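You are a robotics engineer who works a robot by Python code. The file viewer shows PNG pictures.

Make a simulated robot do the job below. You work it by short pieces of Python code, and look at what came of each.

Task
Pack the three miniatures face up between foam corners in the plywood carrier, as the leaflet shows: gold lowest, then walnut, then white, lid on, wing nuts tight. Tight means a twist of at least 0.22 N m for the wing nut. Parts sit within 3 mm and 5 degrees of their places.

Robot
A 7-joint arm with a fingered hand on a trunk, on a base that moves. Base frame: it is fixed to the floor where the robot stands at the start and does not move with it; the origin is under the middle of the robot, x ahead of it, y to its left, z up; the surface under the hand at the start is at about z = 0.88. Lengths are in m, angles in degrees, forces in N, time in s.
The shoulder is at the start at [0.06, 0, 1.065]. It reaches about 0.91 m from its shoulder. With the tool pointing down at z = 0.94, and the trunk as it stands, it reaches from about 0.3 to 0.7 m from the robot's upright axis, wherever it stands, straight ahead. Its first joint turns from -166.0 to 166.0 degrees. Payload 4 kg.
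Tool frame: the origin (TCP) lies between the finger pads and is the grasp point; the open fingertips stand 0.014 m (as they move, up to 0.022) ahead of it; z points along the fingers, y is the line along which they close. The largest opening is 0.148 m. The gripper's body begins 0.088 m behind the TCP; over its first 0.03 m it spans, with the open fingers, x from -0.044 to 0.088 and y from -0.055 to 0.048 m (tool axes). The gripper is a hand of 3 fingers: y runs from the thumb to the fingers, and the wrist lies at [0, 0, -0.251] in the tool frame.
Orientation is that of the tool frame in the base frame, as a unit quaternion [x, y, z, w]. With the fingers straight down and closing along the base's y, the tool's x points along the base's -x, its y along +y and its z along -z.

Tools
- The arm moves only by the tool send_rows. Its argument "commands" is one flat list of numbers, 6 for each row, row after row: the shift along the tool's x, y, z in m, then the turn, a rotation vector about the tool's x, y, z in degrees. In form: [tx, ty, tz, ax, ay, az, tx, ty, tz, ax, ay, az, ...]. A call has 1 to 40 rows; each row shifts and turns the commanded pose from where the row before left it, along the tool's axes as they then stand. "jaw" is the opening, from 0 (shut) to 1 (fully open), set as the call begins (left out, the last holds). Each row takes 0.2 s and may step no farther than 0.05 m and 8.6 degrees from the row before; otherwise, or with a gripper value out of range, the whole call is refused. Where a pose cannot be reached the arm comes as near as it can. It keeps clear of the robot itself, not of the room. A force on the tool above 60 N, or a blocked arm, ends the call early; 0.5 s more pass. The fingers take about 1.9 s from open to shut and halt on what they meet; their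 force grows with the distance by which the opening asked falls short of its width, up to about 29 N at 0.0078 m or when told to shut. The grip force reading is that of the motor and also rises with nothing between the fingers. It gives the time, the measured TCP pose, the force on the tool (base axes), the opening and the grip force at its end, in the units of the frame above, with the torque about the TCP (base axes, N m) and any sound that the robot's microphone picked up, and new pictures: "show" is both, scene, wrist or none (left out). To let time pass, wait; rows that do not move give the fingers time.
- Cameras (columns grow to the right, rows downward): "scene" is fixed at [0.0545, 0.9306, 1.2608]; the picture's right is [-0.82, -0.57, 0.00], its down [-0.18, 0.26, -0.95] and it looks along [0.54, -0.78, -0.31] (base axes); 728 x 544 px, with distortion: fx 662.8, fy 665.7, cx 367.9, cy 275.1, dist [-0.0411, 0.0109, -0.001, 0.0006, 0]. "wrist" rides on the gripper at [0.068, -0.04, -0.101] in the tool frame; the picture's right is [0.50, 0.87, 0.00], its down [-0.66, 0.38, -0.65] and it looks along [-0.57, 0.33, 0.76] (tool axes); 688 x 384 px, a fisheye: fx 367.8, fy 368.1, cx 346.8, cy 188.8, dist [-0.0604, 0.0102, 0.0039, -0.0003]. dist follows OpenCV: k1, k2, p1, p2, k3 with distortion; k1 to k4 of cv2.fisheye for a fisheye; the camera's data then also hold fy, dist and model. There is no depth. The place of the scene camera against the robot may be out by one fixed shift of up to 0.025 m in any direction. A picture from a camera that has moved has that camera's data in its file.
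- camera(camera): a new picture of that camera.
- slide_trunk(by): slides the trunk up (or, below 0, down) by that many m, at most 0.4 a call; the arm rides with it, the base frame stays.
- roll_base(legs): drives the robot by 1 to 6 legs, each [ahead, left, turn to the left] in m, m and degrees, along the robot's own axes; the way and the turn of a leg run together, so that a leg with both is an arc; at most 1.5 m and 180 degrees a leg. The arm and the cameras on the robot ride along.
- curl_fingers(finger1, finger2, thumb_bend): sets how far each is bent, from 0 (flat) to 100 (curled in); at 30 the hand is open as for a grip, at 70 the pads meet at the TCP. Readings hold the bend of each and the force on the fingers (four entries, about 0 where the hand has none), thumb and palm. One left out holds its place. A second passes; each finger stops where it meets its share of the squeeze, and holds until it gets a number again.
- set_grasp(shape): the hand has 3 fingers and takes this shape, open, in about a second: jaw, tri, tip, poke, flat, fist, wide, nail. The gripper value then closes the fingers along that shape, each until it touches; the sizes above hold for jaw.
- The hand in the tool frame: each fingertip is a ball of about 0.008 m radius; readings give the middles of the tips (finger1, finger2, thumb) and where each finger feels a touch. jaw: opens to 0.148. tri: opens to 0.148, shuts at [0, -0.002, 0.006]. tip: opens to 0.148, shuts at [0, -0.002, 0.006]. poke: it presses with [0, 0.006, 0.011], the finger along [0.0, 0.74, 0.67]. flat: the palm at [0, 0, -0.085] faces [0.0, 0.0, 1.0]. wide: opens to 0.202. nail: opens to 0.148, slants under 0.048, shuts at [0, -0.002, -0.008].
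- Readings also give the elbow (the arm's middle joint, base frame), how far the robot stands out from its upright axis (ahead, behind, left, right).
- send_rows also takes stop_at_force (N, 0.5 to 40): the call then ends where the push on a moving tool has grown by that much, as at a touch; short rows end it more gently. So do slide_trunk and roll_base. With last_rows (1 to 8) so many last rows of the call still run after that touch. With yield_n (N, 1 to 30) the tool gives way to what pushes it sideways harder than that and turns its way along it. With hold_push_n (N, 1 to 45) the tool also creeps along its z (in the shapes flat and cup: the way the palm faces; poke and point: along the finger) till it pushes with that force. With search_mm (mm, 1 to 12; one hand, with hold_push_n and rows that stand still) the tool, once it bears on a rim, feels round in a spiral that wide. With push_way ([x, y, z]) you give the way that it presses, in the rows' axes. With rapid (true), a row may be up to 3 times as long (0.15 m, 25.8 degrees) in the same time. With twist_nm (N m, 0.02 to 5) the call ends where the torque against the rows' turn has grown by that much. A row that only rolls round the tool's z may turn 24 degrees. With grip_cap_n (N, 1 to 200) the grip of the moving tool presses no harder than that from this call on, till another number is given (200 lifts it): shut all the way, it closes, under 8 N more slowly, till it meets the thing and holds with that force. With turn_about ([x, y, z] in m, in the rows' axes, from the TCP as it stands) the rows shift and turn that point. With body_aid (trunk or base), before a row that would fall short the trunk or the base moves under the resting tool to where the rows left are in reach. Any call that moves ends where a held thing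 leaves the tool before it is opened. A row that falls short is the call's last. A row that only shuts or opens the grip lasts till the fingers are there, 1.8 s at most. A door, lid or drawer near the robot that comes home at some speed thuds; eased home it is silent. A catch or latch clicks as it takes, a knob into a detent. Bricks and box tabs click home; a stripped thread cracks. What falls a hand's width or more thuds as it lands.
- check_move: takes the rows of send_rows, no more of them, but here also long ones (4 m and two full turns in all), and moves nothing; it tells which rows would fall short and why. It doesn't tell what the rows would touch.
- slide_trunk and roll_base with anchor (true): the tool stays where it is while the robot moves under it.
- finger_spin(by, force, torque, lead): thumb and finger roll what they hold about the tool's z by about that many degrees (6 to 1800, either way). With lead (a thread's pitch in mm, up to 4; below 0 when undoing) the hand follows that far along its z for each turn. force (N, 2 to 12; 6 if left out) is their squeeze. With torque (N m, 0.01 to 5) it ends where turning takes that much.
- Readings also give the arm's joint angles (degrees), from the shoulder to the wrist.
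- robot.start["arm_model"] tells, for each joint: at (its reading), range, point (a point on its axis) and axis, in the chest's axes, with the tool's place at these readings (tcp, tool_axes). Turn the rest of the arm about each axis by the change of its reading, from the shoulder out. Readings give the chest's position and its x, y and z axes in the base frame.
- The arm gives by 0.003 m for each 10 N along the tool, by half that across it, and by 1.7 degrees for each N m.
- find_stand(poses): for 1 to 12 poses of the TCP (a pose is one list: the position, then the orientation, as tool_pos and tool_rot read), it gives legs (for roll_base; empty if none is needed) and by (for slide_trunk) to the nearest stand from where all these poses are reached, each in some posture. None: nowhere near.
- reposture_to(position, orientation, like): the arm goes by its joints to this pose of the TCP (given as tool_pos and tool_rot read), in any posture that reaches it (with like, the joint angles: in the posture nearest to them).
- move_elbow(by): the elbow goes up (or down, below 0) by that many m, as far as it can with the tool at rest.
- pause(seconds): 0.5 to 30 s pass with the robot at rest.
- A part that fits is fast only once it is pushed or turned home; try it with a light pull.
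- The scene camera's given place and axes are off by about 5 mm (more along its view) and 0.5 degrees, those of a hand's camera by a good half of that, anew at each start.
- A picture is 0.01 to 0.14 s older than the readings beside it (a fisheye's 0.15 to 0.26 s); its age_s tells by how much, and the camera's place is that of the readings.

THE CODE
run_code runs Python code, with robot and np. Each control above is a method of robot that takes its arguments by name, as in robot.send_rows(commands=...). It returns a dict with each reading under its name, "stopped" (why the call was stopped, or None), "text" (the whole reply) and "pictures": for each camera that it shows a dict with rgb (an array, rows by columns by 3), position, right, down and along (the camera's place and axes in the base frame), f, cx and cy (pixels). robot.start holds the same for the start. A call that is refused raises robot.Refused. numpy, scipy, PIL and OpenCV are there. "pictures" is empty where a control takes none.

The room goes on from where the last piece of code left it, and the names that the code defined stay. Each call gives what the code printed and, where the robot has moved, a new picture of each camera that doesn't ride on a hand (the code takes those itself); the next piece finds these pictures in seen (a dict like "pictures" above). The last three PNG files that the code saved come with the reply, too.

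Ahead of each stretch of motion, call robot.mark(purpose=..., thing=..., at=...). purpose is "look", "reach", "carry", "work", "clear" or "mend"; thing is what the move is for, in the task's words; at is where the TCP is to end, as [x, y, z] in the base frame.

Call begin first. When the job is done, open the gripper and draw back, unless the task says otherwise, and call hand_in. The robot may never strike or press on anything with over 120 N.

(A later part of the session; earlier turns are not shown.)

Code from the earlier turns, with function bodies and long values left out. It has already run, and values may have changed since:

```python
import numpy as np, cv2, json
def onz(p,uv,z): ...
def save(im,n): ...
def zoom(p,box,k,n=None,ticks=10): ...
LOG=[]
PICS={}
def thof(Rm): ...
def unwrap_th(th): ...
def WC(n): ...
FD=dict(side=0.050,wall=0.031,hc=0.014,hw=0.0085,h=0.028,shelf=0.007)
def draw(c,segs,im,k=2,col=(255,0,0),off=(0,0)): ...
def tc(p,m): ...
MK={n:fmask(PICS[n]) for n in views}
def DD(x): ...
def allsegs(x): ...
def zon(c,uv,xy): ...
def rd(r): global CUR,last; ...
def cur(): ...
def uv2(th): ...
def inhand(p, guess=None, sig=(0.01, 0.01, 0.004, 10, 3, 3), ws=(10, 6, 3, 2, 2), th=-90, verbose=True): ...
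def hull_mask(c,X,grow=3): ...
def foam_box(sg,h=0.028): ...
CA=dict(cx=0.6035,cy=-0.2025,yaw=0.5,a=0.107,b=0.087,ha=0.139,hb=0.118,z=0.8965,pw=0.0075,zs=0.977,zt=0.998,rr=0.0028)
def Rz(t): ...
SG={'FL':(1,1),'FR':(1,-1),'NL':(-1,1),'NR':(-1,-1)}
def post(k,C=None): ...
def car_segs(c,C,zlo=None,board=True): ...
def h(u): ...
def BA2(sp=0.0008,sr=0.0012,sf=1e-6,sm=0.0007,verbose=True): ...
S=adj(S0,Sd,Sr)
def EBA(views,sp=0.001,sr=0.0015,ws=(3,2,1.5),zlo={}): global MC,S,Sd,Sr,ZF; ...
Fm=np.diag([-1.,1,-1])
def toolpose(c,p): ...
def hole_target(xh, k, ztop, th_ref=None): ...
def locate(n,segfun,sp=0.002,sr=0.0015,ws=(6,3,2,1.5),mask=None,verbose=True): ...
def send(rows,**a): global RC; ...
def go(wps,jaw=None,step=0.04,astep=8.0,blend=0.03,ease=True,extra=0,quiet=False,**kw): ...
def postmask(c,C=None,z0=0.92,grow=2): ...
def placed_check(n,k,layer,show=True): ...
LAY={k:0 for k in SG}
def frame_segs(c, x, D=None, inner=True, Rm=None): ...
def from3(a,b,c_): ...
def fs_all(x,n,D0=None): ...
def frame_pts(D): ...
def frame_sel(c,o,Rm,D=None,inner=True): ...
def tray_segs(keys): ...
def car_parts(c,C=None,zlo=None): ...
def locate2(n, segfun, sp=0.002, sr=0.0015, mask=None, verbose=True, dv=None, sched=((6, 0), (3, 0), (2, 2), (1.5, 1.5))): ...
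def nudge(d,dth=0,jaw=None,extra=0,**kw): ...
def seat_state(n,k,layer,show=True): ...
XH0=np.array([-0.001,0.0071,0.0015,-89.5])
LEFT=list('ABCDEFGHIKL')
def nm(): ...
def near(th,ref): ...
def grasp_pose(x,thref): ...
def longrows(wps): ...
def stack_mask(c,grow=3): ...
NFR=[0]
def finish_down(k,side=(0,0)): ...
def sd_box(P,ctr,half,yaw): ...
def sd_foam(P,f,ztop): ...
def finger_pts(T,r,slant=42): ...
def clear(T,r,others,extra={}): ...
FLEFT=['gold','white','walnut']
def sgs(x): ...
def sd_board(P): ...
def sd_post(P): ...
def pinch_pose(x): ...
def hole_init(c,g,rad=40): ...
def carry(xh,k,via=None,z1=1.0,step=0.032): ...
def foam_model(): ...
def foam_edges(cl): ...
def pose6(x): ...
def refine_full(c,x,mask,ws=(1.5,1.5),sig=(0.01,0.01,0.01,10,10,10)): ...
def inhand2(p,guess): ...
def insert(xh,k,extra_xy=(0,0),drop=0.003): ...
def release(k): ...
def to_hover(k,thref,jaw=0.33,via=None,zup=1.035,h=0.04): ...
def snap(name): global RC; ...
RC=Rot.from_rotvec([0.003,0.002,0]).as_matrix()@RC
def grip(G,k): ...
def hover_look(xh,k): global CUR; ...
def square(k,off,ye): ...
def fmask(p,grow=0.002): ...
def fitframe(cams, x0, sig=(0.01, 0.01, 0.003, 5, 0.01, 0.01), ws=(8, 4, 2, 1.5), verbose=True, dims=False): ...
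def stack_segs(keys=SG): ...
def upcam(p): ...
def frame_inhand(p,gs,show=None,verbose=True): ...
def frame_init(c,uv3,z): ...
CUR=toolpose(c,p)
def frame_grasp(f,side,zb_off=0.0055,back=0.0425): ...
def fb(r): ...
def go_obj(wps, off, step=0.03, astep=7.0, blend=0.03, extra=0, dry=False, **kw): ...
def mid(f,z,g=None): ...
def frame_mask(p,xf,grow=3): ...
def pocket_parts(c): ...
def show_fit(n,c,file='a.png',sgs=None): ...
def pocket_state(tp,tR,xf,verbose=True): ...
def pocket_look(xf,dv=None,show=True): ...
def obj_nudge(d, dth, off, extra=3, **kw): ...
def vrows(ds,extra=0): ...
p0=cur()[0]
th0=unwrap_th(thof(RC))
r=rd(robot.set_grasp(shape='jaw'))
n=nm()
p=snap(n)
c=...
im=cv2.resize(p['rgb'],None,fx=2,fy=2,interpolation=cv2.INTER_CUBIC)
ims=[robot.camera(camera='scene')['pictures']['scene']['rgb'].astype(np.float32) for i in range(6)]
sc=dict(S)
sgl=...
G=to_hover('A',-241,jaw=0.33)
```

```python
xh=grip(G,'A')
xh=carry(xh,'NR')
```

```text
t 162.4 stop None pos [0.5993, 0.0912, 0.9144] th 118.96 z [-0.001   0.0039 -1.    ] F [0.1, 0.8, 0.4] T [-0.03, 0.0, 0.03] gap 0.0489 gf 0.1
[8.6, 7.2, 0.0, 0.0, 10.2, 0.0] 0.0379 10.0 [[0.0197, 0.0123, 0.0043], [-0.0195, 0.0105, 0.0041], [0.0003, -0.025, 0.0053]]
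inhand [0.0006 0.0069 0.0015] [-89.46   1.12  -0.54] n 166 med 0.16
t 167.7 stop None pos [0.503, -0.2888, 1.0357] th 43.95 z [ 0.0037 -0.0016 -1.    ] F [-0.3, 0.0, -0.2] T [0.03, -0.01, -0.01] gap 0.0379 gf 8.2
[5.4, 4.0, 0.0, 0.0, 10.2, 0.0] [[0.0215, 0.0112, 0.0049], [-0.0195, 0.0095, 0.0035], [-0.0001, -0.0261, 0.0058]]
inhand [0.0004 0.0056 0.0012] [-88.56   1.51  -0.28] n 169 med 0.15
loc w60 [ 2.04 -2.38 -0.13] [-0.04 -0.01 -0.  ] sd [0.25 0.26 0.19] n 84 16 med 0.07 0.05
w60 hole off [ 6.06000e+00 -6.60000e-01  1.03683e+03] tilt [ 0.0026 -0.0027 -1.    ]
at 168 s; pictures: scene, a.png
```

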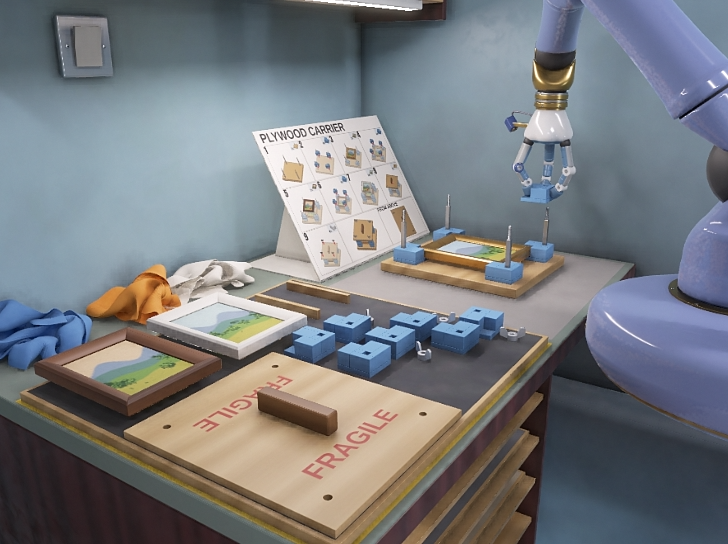

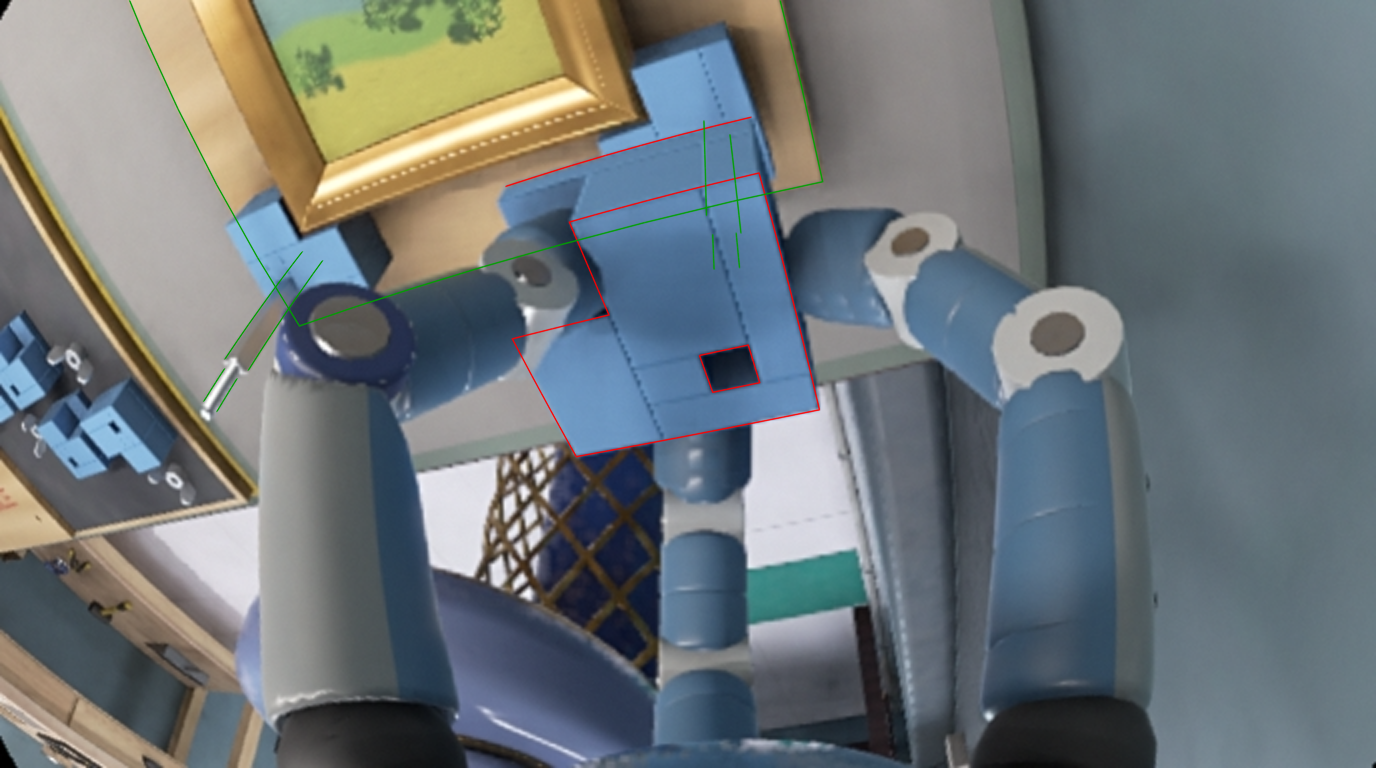

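```python
off,ye,c=insert(xh,'NR',drop=0.006)
```

```text
t 172.4 stop stopped in row 13: the force on the tool changed by as much as was asked; the commanded pose now lies on the row's line, as far along as the tool got pos [0.4987, -0.287, 0.9478] th 42.87 z [ 0.0026  0.001  -1.    ] F [0.5, -0.6, 2.2] T [-0.02, 0.0, 0.01] gap 0.0382 gf 9.5
[5.9, 5.2, 0.0, 0.1, 11.7, 0.0]
loc w61 [-0.63 -1.45 -0.79] [ 0.04 -0.03  0.02] sd [0.33 0.19 0.22] n 75 9 med 0.10 0.80
off [-1.83 -0.04 -0.42] yaw err 0.21 tilt [-0.4 -0.1] tool [ 0.4971 -0.2872  0.945 ]
at 172 s; pictures: scene, a.png
```

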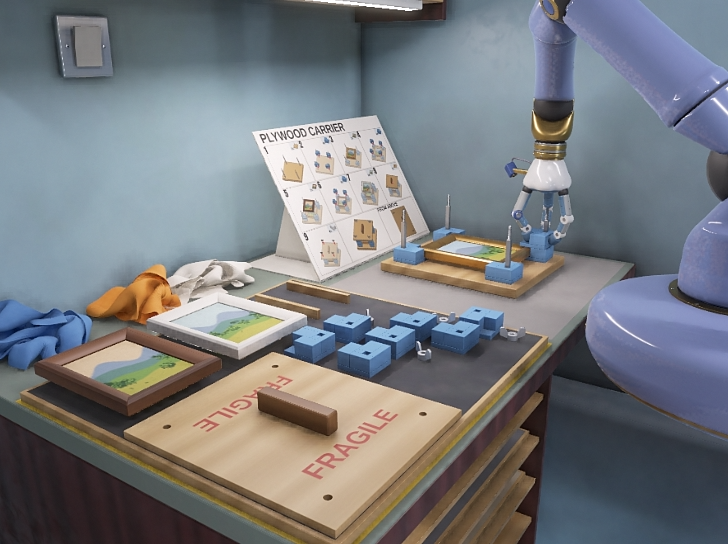

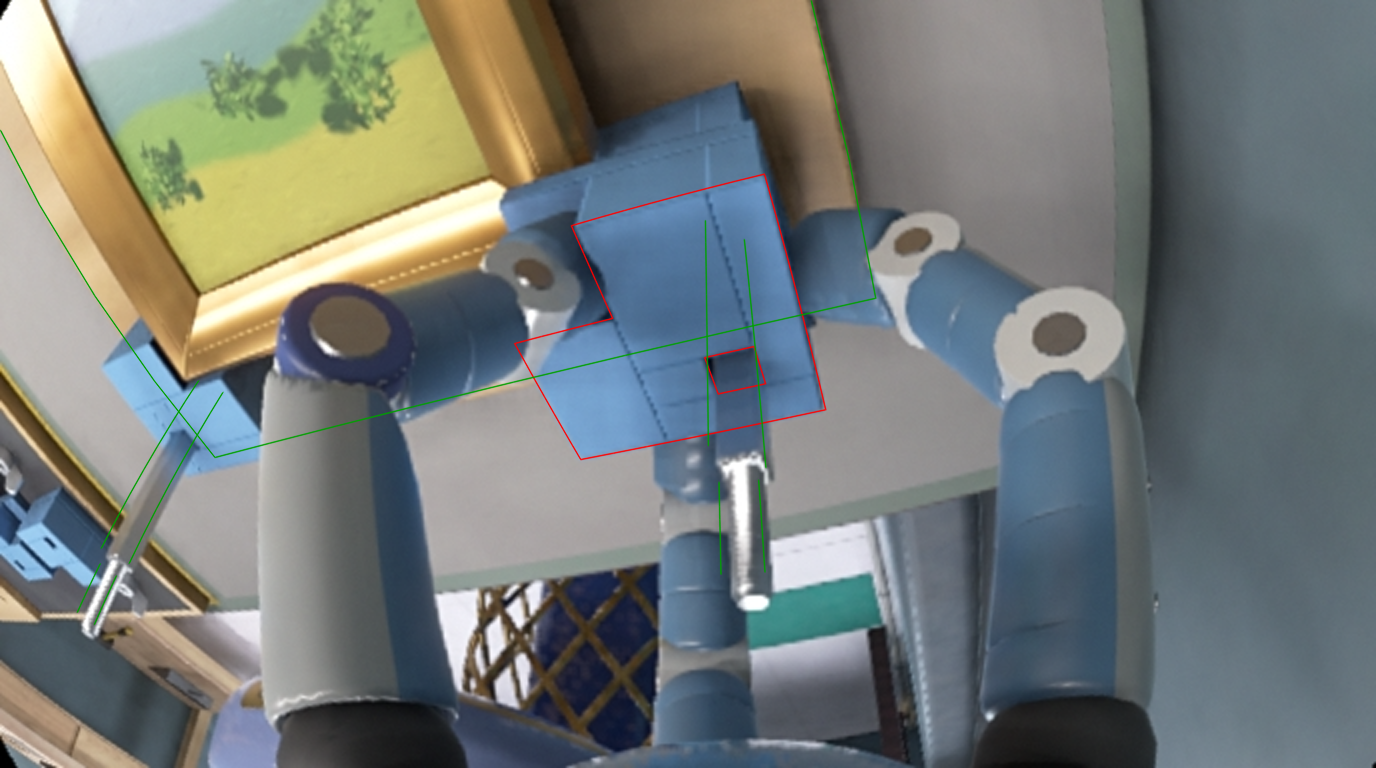

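```python
release('NR'); print(LAY)
G=to_hover('B',-221,jaw=0.33); print(G, clear(G,0.033,[k for k in LEFT if k!='B']))
```

```text
loc w62 [ 1.17 -1.66 -0.86] [-0.08  0.15 -0.14] sd [0.3  0.21 0.23] n 90 47 med 0.12 0.14
off [-0.42  0.22 -1.07] yaw err 0.01 tilt [0.  0.7] tool [ 0.4994 -0.2872  0.9456]
{'FL': 1, 'FR': 1, 'NL': 1, 'NR': 2}
t 178.2 stop None pos [0.4513, 0.0911, 0.9558] th 138.41 z [ 8.0e-04 -1.8e-03 -1.0e+00] F [-0.3, 0.5, -0.5] T [-0.02, -0.05, 0.0] gap 0.0497 gf 0.0
foam [0.4557 0.0849 0.914 ] [138.43   0.     0.  ] n 154 med 0.12
map [4.561000e-01 8.690000e-02 1.384926e+02] w63 move [ -0.5  -1.8 -41.2]
[ 4.49938673e-01  8.93635956e-02  9.13974133e-01 -2.21573185e+02] {}
at 178 s; pictures: scene, a.png, b.png
```

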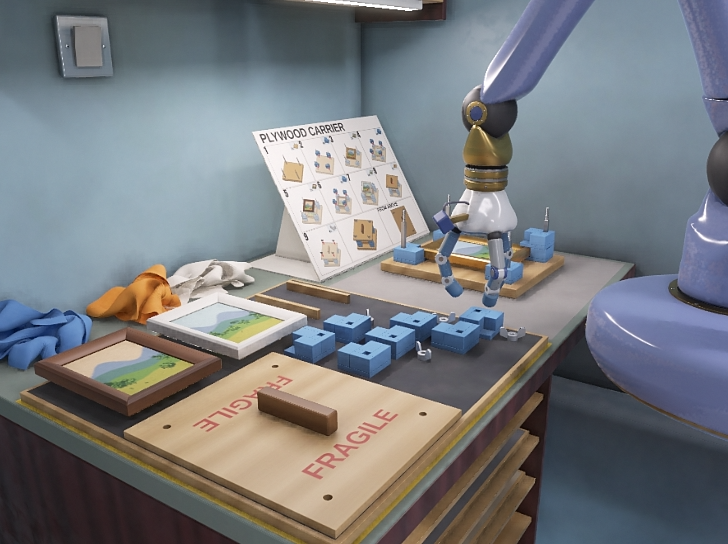

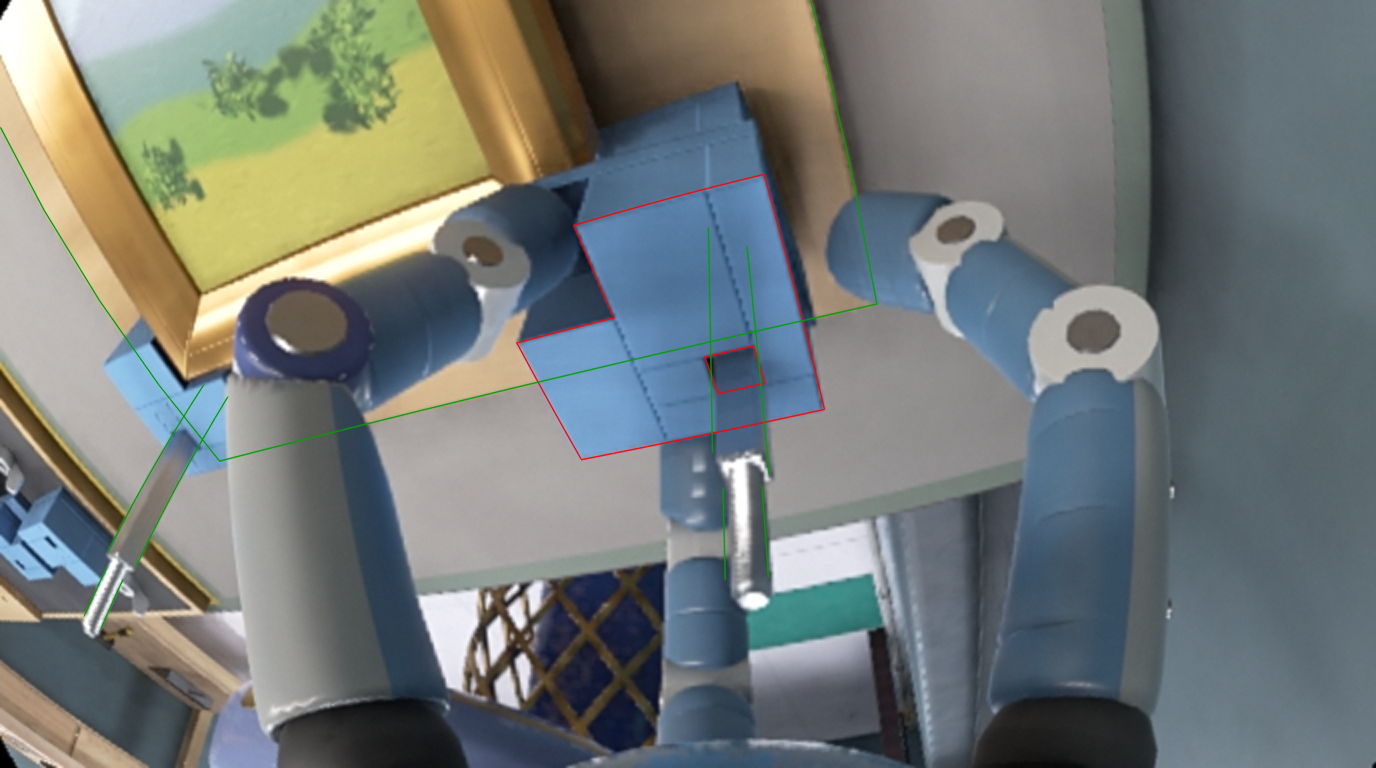

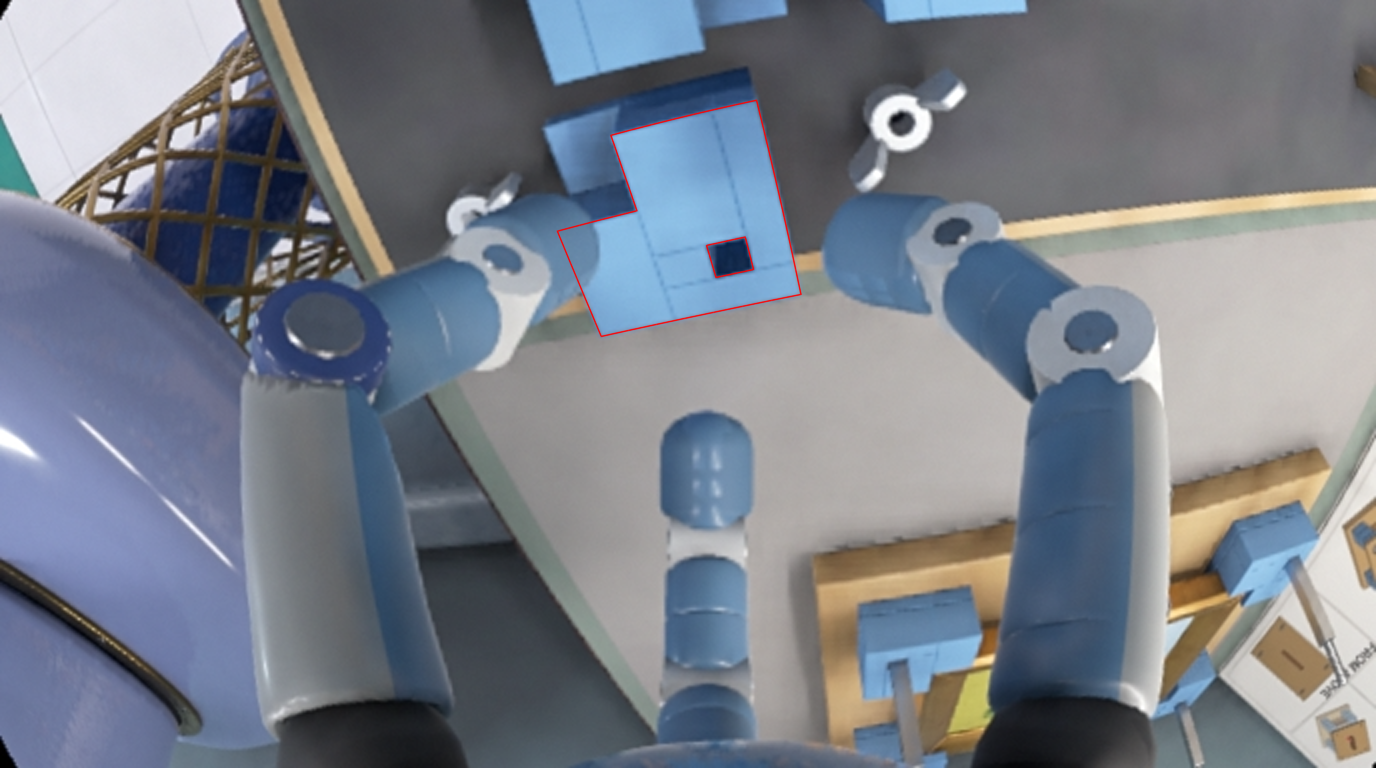

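```python
n='w63'; p=PICS[n]; c=WC(n)
zoom(p,(410,20,500,110),10,'a.png')
for nm_,u,z in [('hub',(902,122),0.896),('w1',(868,182),0.906),('w2',(955,93),0.906)]:
    X=onz(c,np.array(u)/2-0.25,z); print(nm_,X.round(4), 'clear',((np.linalg.norm(finger_pts(G,0.033)-X,axis=2).min(1)-0.009)*1e3).round(1))
```

```text
hub [[0.5021 0.105  0.896 ]] clear [15.2 67.9 69.1]
w1 [[0.4906 0.0949 0.906 ]] clear [ 1.3 51.6 58.4]
w2 [[0.513  0.1151 0.906 ]] clear [18.9 81.8 78.9]
at 178 s; pictures: a.png
```

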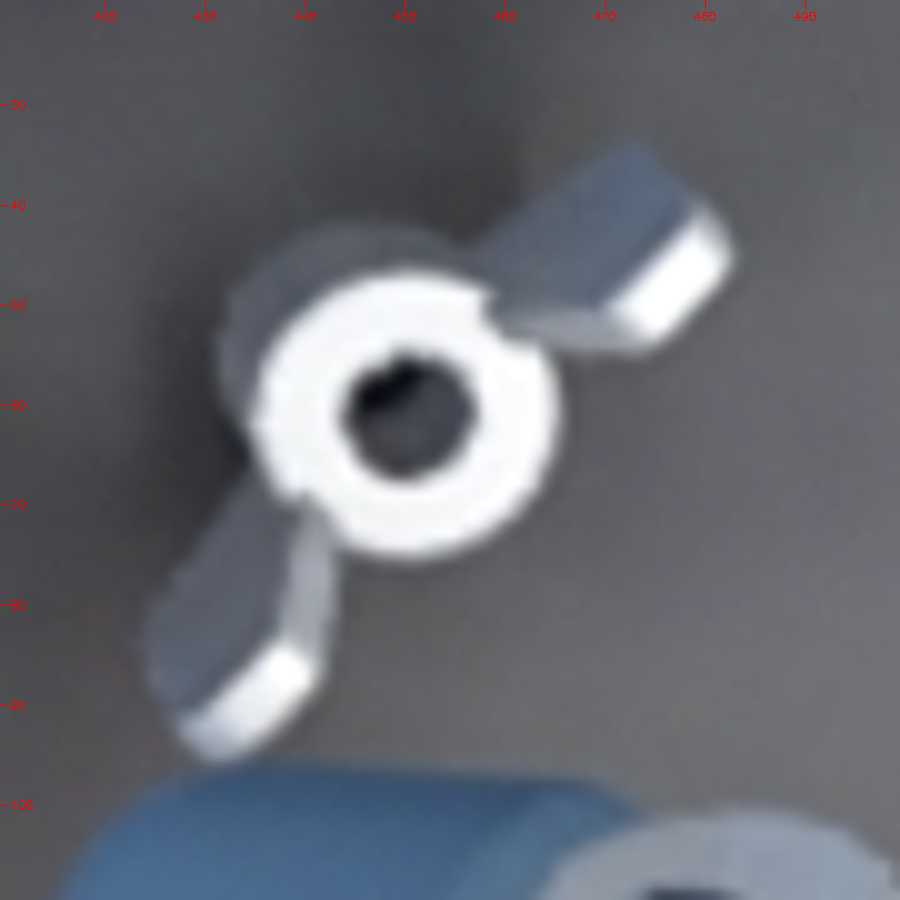

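```python
def grip(G,k,pre=None,jaw=0.222,cap=19):
    p,_=cur()
    r=go([(G[0],G[1],max(G[2]+0.020,p[2]-0.015),G[3]),G],step=0.012,blend=0.004,stop_at_force=4,jaw=pre)
    r=send([0]*12,jaw=jaw,grip_cap_n=cap); print(r['finger forces'],r['finger_gap'],r['gripper_force'],r['fingertips'])
    p=snap(nm()); x,sg,c=inhand2(p,XH0+[0,0,0.002,0])
    assert min(r['finger forces'][i] for i in(0,1,4))>5 and abs(x[3]+89.5)<5 and max(abs(x[4:]))<4,'bad grip'
    if k in LEFT: LEFT.remove(k)
    return x
G2=G.copy(); G2[:3]+=uv2(G[3])*0.0012+[0,0,0.0005]
xh=grip(G2,'B',pre=0.305)
xh=carry(xh,'FR')
```

```text
t 180.2 stop None pos [0.4499, 0.0894, 0.9136] th 138.41 z [ 0.0026 -0.001  -1.    ] F [-0.2, -0.5, 0.8] T [-0.01, 0.01, -0.01] gap 0.0447 gf 0.1
[10.3, 10.1, 0.0, 0.0, 10.9, 0.0] 0.0388 13.3 [[0.0206, 0.0131, 0.0053], [-0.0202, 0.0117, 0.005], [0.0003, -0.026, 0.005]]
inhand [0.0004 0.008  0.0018] [-89.52   1.69   0.3 ] n 169 med 0.17
t 185.7 stop None pos [0.707, -0.2911, 1.0338] th 133.79 z [ 7.0e-04 -1.9e-03 -1.0e+00] F [-0.3, 0.0, 0.4] T [0.02, 0.0, 0.0] gap 0.0383 gf 13.8
[6.1, 7.2, 0.0, 0.1, 20.0, 0.0] [[0.0192, 0.0092, 0.0038], [-0.0176, 0.0088, 0.0037], [-0.0007, -0.0283, 0.0058]]
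inhand [ 0.0011  0.0055 -0.0001] [-89.62  -0.91   0.25] n 163 med 0.19
loc w65 [ 1.24 -0.06 -0.63] [-0.03 -0.07 -0.07] sd [0.26 0.27 0.22] n 79 6 med 0.10 0.26
w65 hole off [  -1.46   -1.91 1032.57] tilt [ 1.e-03 -5.e-04 -1.e+00]
at 186 s; pictures: scene, a.png
```

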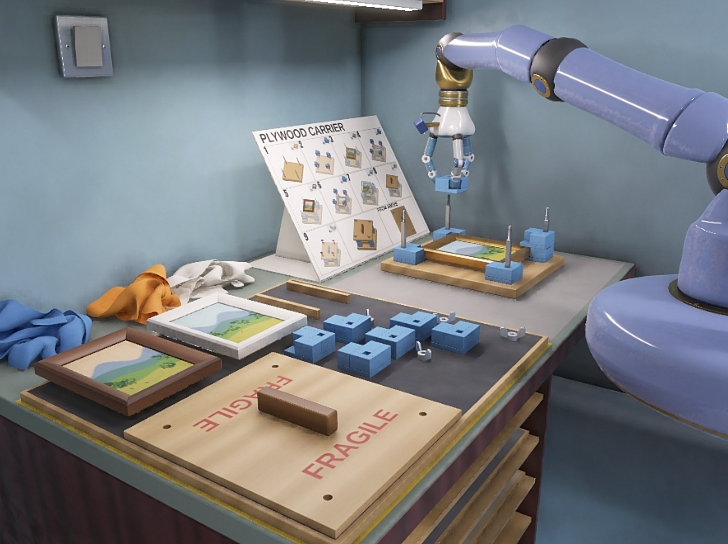

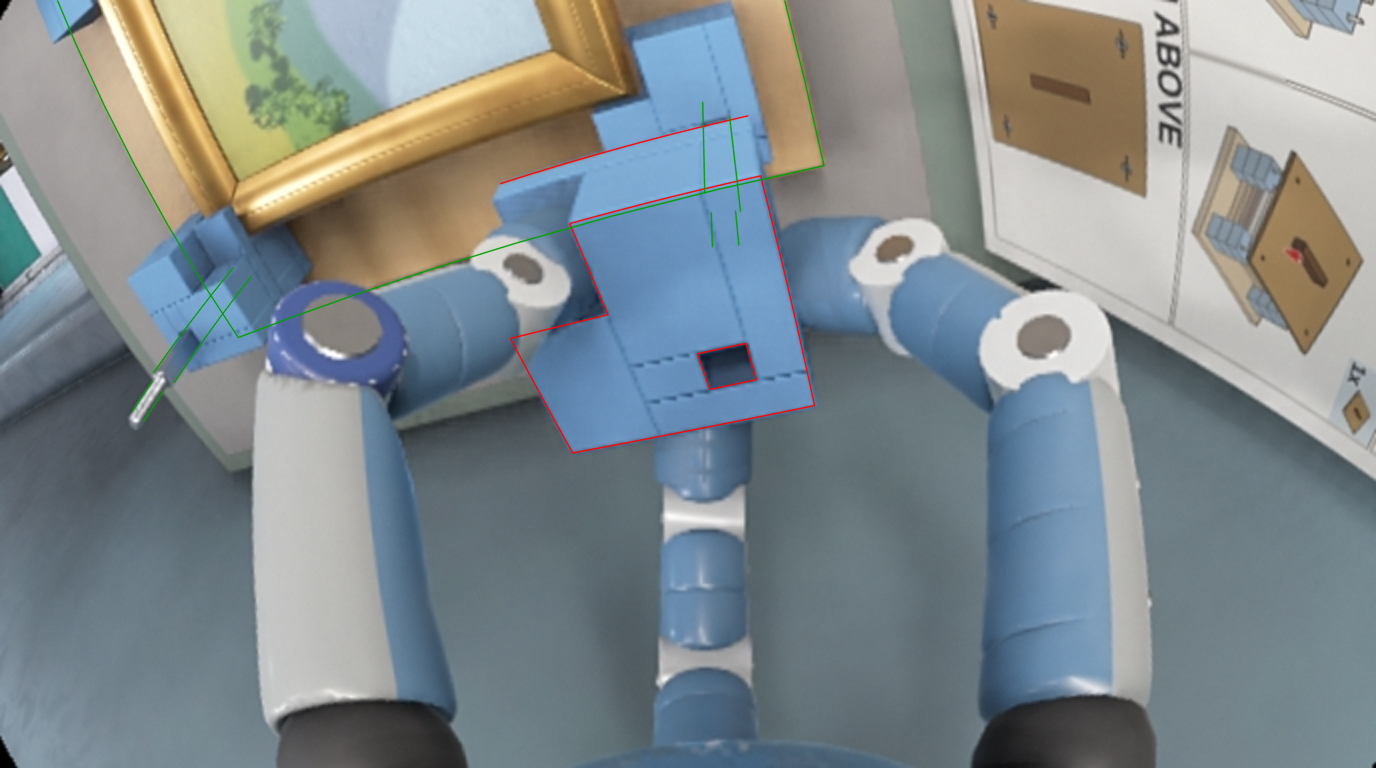

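```python
off,ye,c=insert(xh,'FR',drop=0.004)
```

```text
t 187.3 stop stopped in row 3: the force on the tool changed by as much as was asked; the commanded pose now lies on the row's line, as far along as the tool got pos [0.7091, -0.286, 1.0212] th 133.79 z [ 7.0e-04 -1.9e-03 -1.0e+00] F [0.5, 1.0, 1.9] T [-0.02, 0.0, 0.02] gap 0.0391 gf 18.1
[10.4, 11.3, 0.0, 0.1, 25.4, 0.1]
loc w66 [ 1.89  0.72 -0.23] [-0.01 -0.1  -0.05] sd [0.36 0.36 0.31] n 81 7 med 0.11 0.16
off [0.53 5.35 6.49] yaw err -0.69 tilt [ 0.3 -4. ] tool [ 0.7088 -0.2868  1.0202]
at 187 s; pictures: scene, a.png
```

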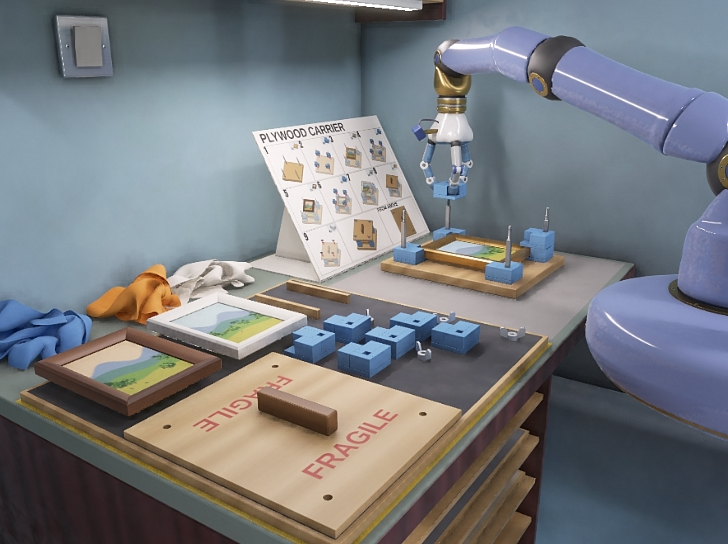

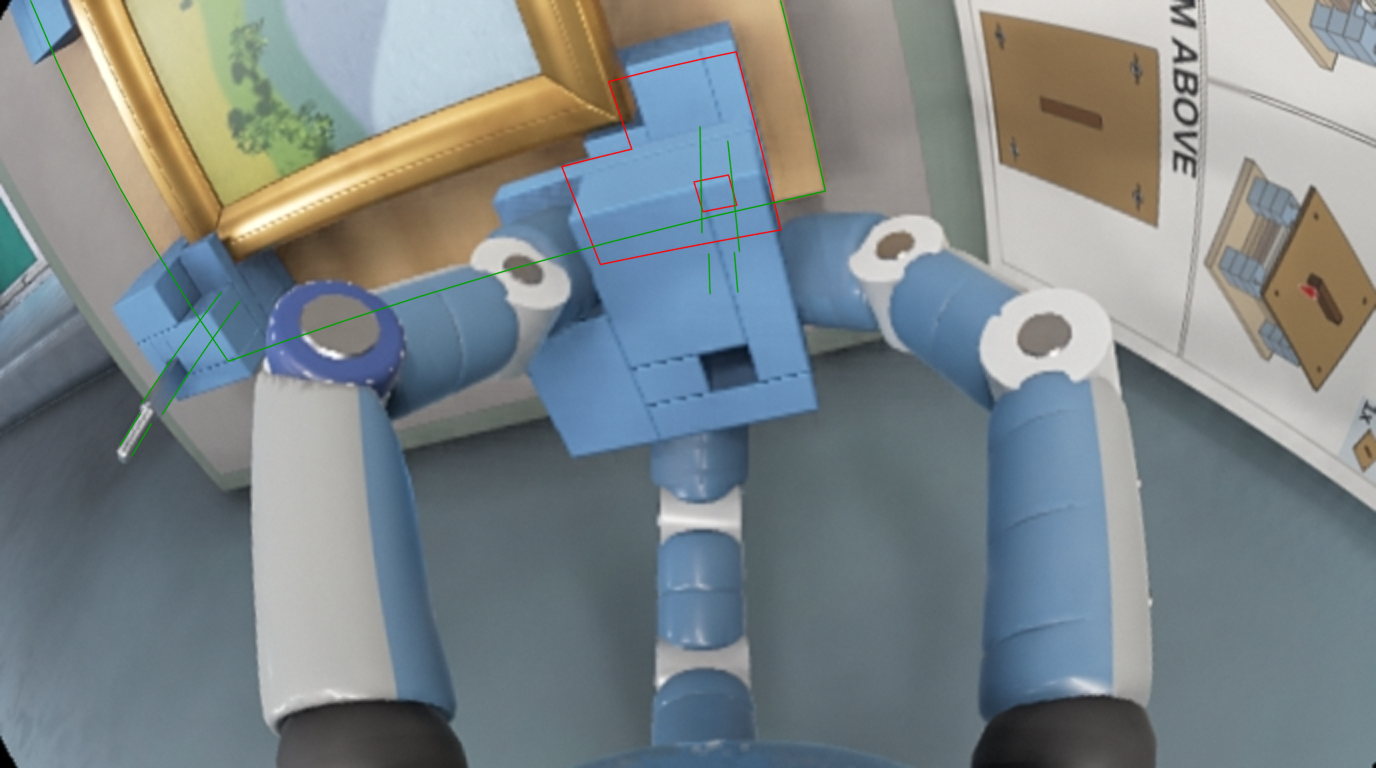

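```python
xh=hover_look(xh,'FR'); print(CUR[0], last['tool_pos'], last['joint angles'])
for L in LOG[-2:]: print(L['tool_pos'],L['joint angles'], np.array(L['rows']).reshape(-1,6)[:4].round(4))
```

```text
inhand [0.0009 0.0055 0.0006] [-89.66   0.15  -1.09] n 163 med 0.21
loc w67 [ 1.99  0.58 -0.37] [-0.01 -0.07 -0.04] sd [0.25 0.28 0.23] n 84 6 med 0.11 0.48
w67 hole off [4.90000e-01 2.26000e+00 1.02063e+03] tilt [ 0.0033 -0.0024 -1.    ]
[ 0.70891742 -0.28696945  1.02003177] [0.7091, -0.286, 1.0212] [17.3, 66.0, -35.3, 32.3, 31.9, 86.7, 10.9]
[0.707, -0.2911, 1.0338] [18.5, 66.4, -35.5, 28.9, 32.2, 89.3, 11.4] [[-0.      0.     -0.0192  0.037   0.0037 -0.    ]
 [ 0.      0.     -0.032   0.      0.      0.    ]
 [-0.0017  0.0067 -0.0306  0.      0.      0.0671]
 [-0.0064  0.0258 -0.0166  0.      0.      0.2576]]
[0.7091, -0.286, 1.0212] [17.3, 66.0, -35.3, 32.3, 31.9, 86.7, 10.9] [[ 2.300e-03 -1.000e-04  5.300e-03 -2.400e-03  3.000e-03 -1.597e-01]
 [ 0.000e+00  0.000e+00  9.800e-03  0.000e+00  0.000e+00  0.000e+00]
 [ 0.000e+00  0.000e+00  9.800e-03  0.000e+00  0.000e+00  0.000e+00]
 [ 0.000e+00  0.000e+00  9.800e-03  0.000e+00  0.000e+00  0.000e+00]]
at 187 s; pictures: a.png
```

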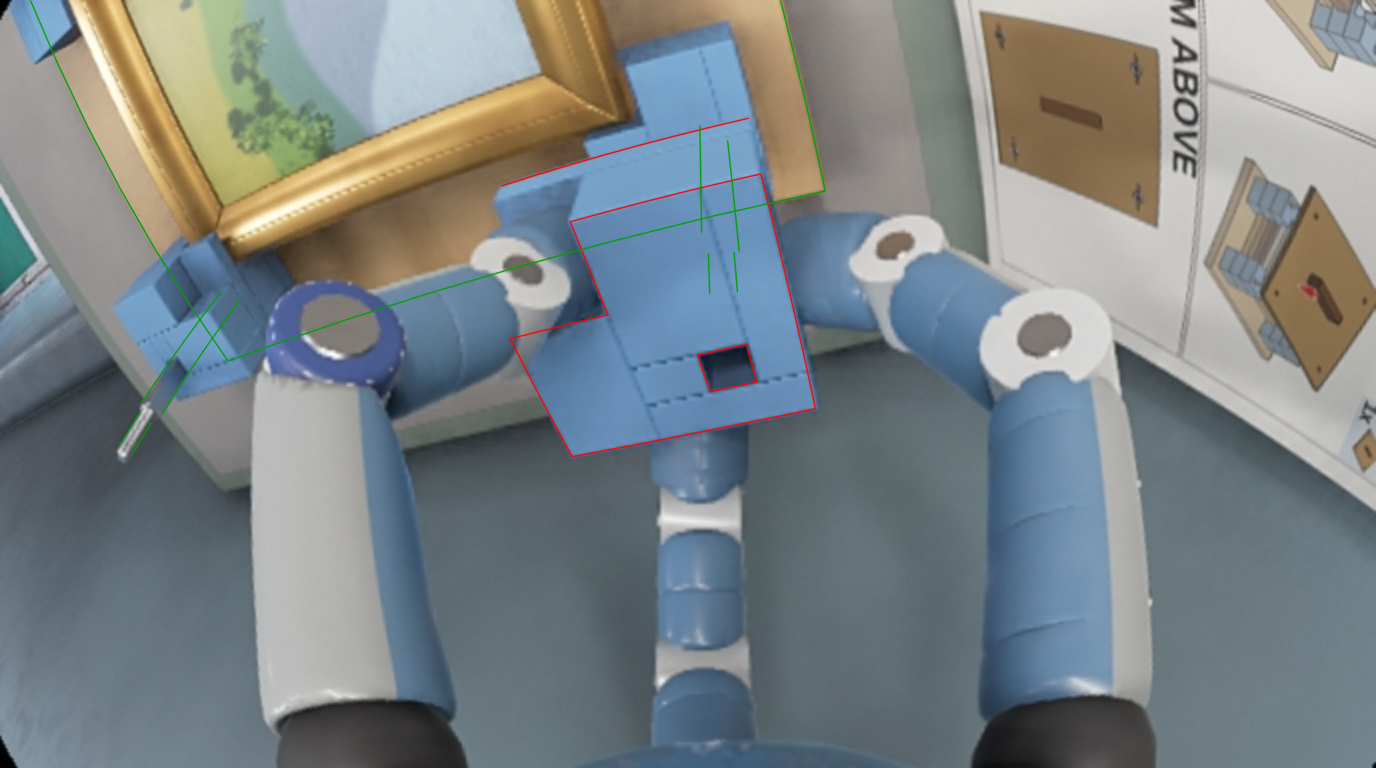

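```python
off,ye,c=insert(xh,'FR',drop=-0.0015)
```

```text
t 188.4 stop stopped in row 2: the force on the tool changed by as much as was asked; the commanded pose now lies on the row's line, as far along as the tool got pos [0.7085, -0.29, 1.0208] th 134.31 z [ 0.0026 -0.0011 -1.    ] F [0.5, 0.8, 0.4] T [0.0, -0.01, 0.01] gap 0.0394 gf 18.7
[11.1, 12.5, 0.0, 0.0, 27.0, 0.0]
loc w68 [ 1.32  0.6  -0.78] [-0.02 -0.07 -0.02] sd [0.37 0.4  0.37] n 81 7 med 0.08 0.08
off [ 0.18 -1.67 -9.97] yaw err -0.63 tilt [-0.2  0.2] tool [ 0.7085 -0.2891  1.0176]
at 188 s; pictures: scene, a.png
```

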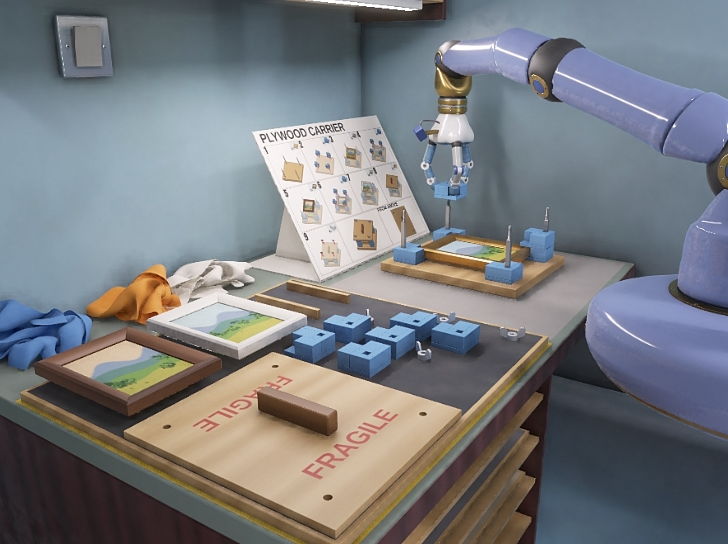

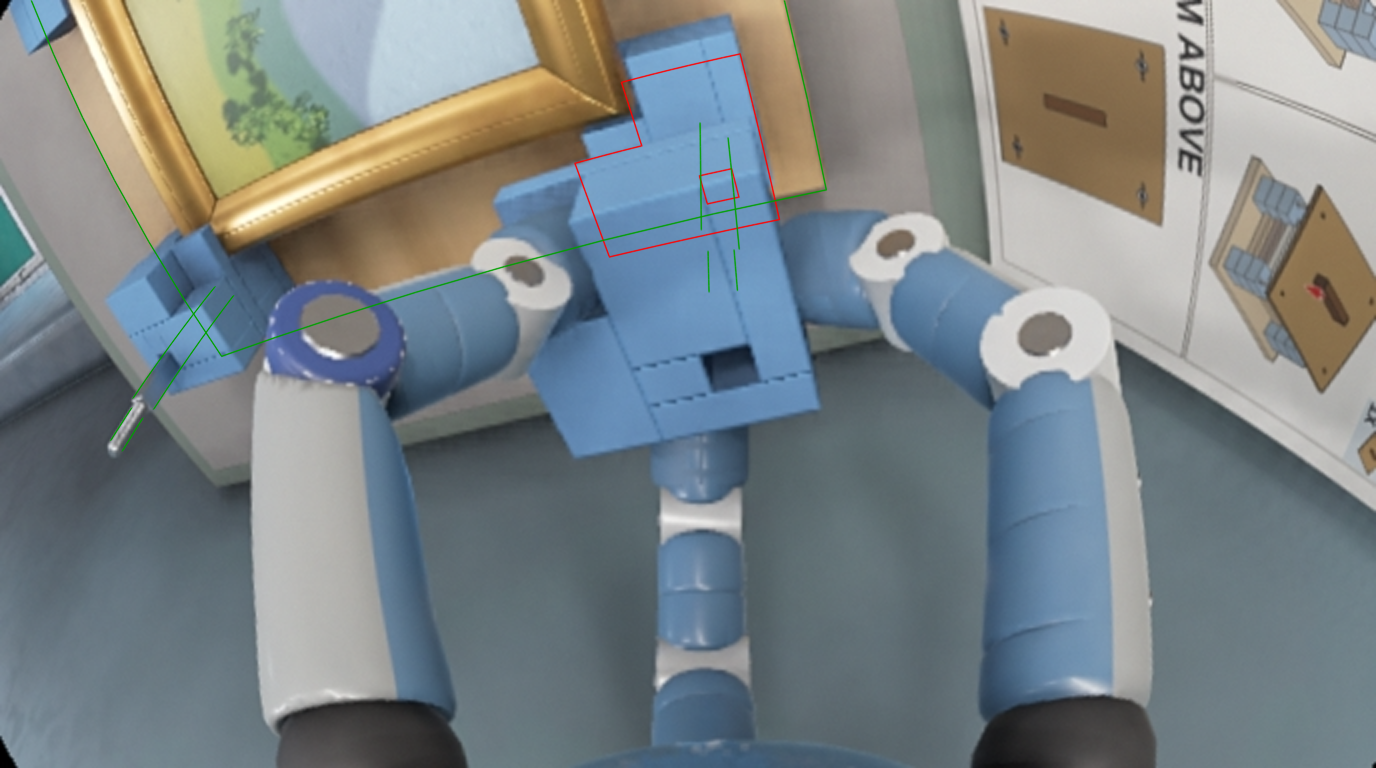

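```python
xh=hover_look(xh,'FR'); print(CUR[0], last['tool_pos'], last['joint angles'])
for L in LOG[-1:]: print(L['tool_pos'],L['joint angles'], np.array(L['rows']).reshape(-1,6)[:4].round(4))
print(xh, CUR[0]+CUR[1]@Fm@(xh[:3]+pose6(xh)@[0,0,-0.0268])-post('FR'))
ims=[robot.camera(camera='scene')['pictures']['scene']['rgb'].astype(np.float32) for i in range(6)]
sc=dict(S); sc['rgb']=np.mean(ims,0).astype(np.uint8)
zoom(sc,(415,165,485,250),10,'b.png')
```

```text
inhand [0.0006 0.0057 0.0008] [-89.15   0.17  -1.18] n 163 med 0.22
loc w69 [ 1.37 -0.48 -0.81] [-0.02 -0.06 -0.03] sd [0.25 0.31 0.25] n 83 6 med 0.08 1.26
w69 hole off [ 5.20000e-01 -8.80000e-01  1.01837e+03] tilt [ 0.001  -0.0016 -1.    ]
[ 0.70853609 -0.29018658  1.01758975] [0.7085, -0.29, 1.0208] [17.8, 66.5, -35.0, 31.5, 31.8, 86.9, 10.5]
[0.7085, -0.29, 1.0208] [17.8, 66.5, -35.0, 31.5, 31.8, 86.9, 10.5] [[-1.700e-03  1.200e-03  2.600e-03  7.720e-02 -1.000e-04 -1.744e-01]
 [ 0.000e+00  0.000e+00  9.900e-03  0.000e+00  0.000e+00  0.000e+00]
 [ 0.000e+00  0.000e+00  9.900e-03  0.000e+00  0.000e+00  0.000e+00]
 [ 0.000e+00  0.000e+00  9.900e-03  0.000e+00  0.000e+00  0.000e+00]]
[ 6.16434933e-04  5.72145430e-03  7.66054959e-04 -8.91545165e+01
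  1.74489042e-01 -1.18112553e+00] [ 2.07530203e-04 -1.36500743e-03  9.91572536e-01]
at 188 s; pictures: a.png, b.png
```

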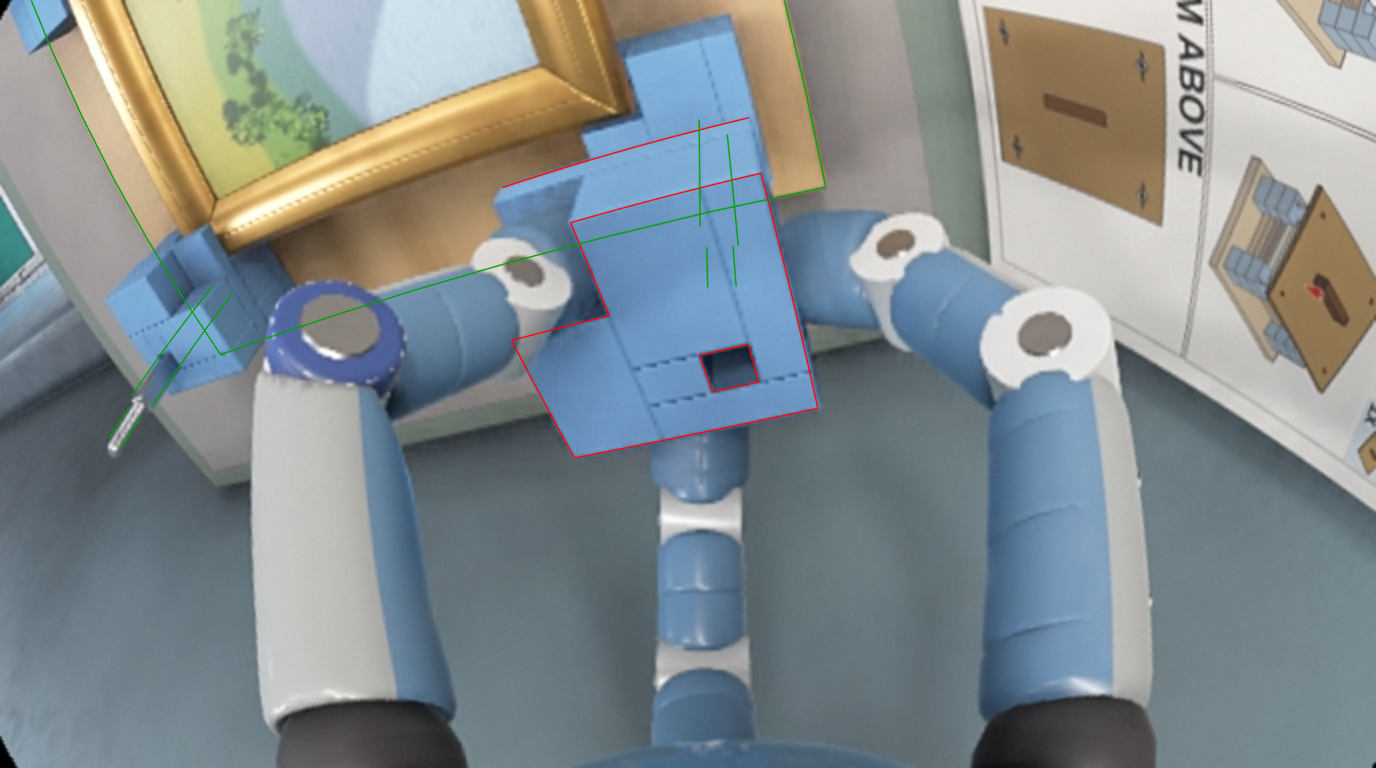

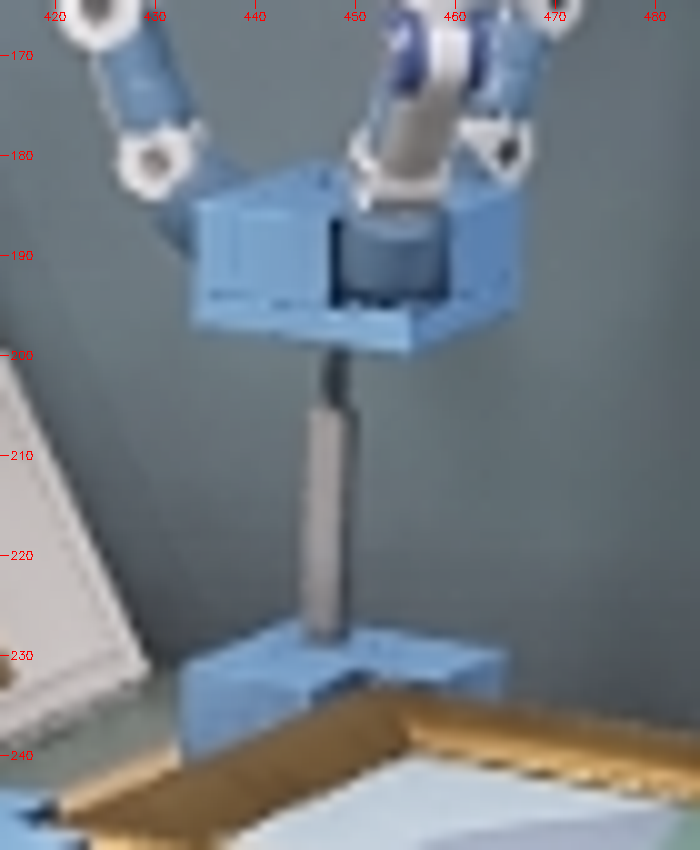

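```python
p0=cur()[0]; th=unwrap_th(thof(RC)); zt=CA['z']+FD['h']*2-0.004
r=go([(p0[0]-0.0003,p0[1]+0.0005,p0[2]-0.006,th),(p0[0]-0.0003,p0[1]+0.0005,zt,th)],step=0.01,blend=0.002,stop_at_force=6,extra=3); print(r['finger forces'])
n=nm(); snap(n); off,ye,c=seat_state(n,'FR',2)
```

```text
t 192.3 stop None pos [0.7058, -0.289, 0.948] th 134.31 z [ 0.0026 -0.0011 -1.    ] F [0.0, -3.7, 1.2] T [0.03, -0.02, -0.02] gap 0.0386 gf 19.1
[11.3, 12.7, 0.0, 0.0, 26.0, 0.0]
loc w70 [1.93 2.35 2.88] [0.09 0.05 0.01] sd [0.27 0.31 0.31] n 78 5 med 0.24 0.11
off [-0.96  2.93  4.56] yaw err 0.01 tilt [1.6 0.3] tool [ 0.7064 -0.2862  0.9505]
at 192 s; pictures: scene, a.png
```

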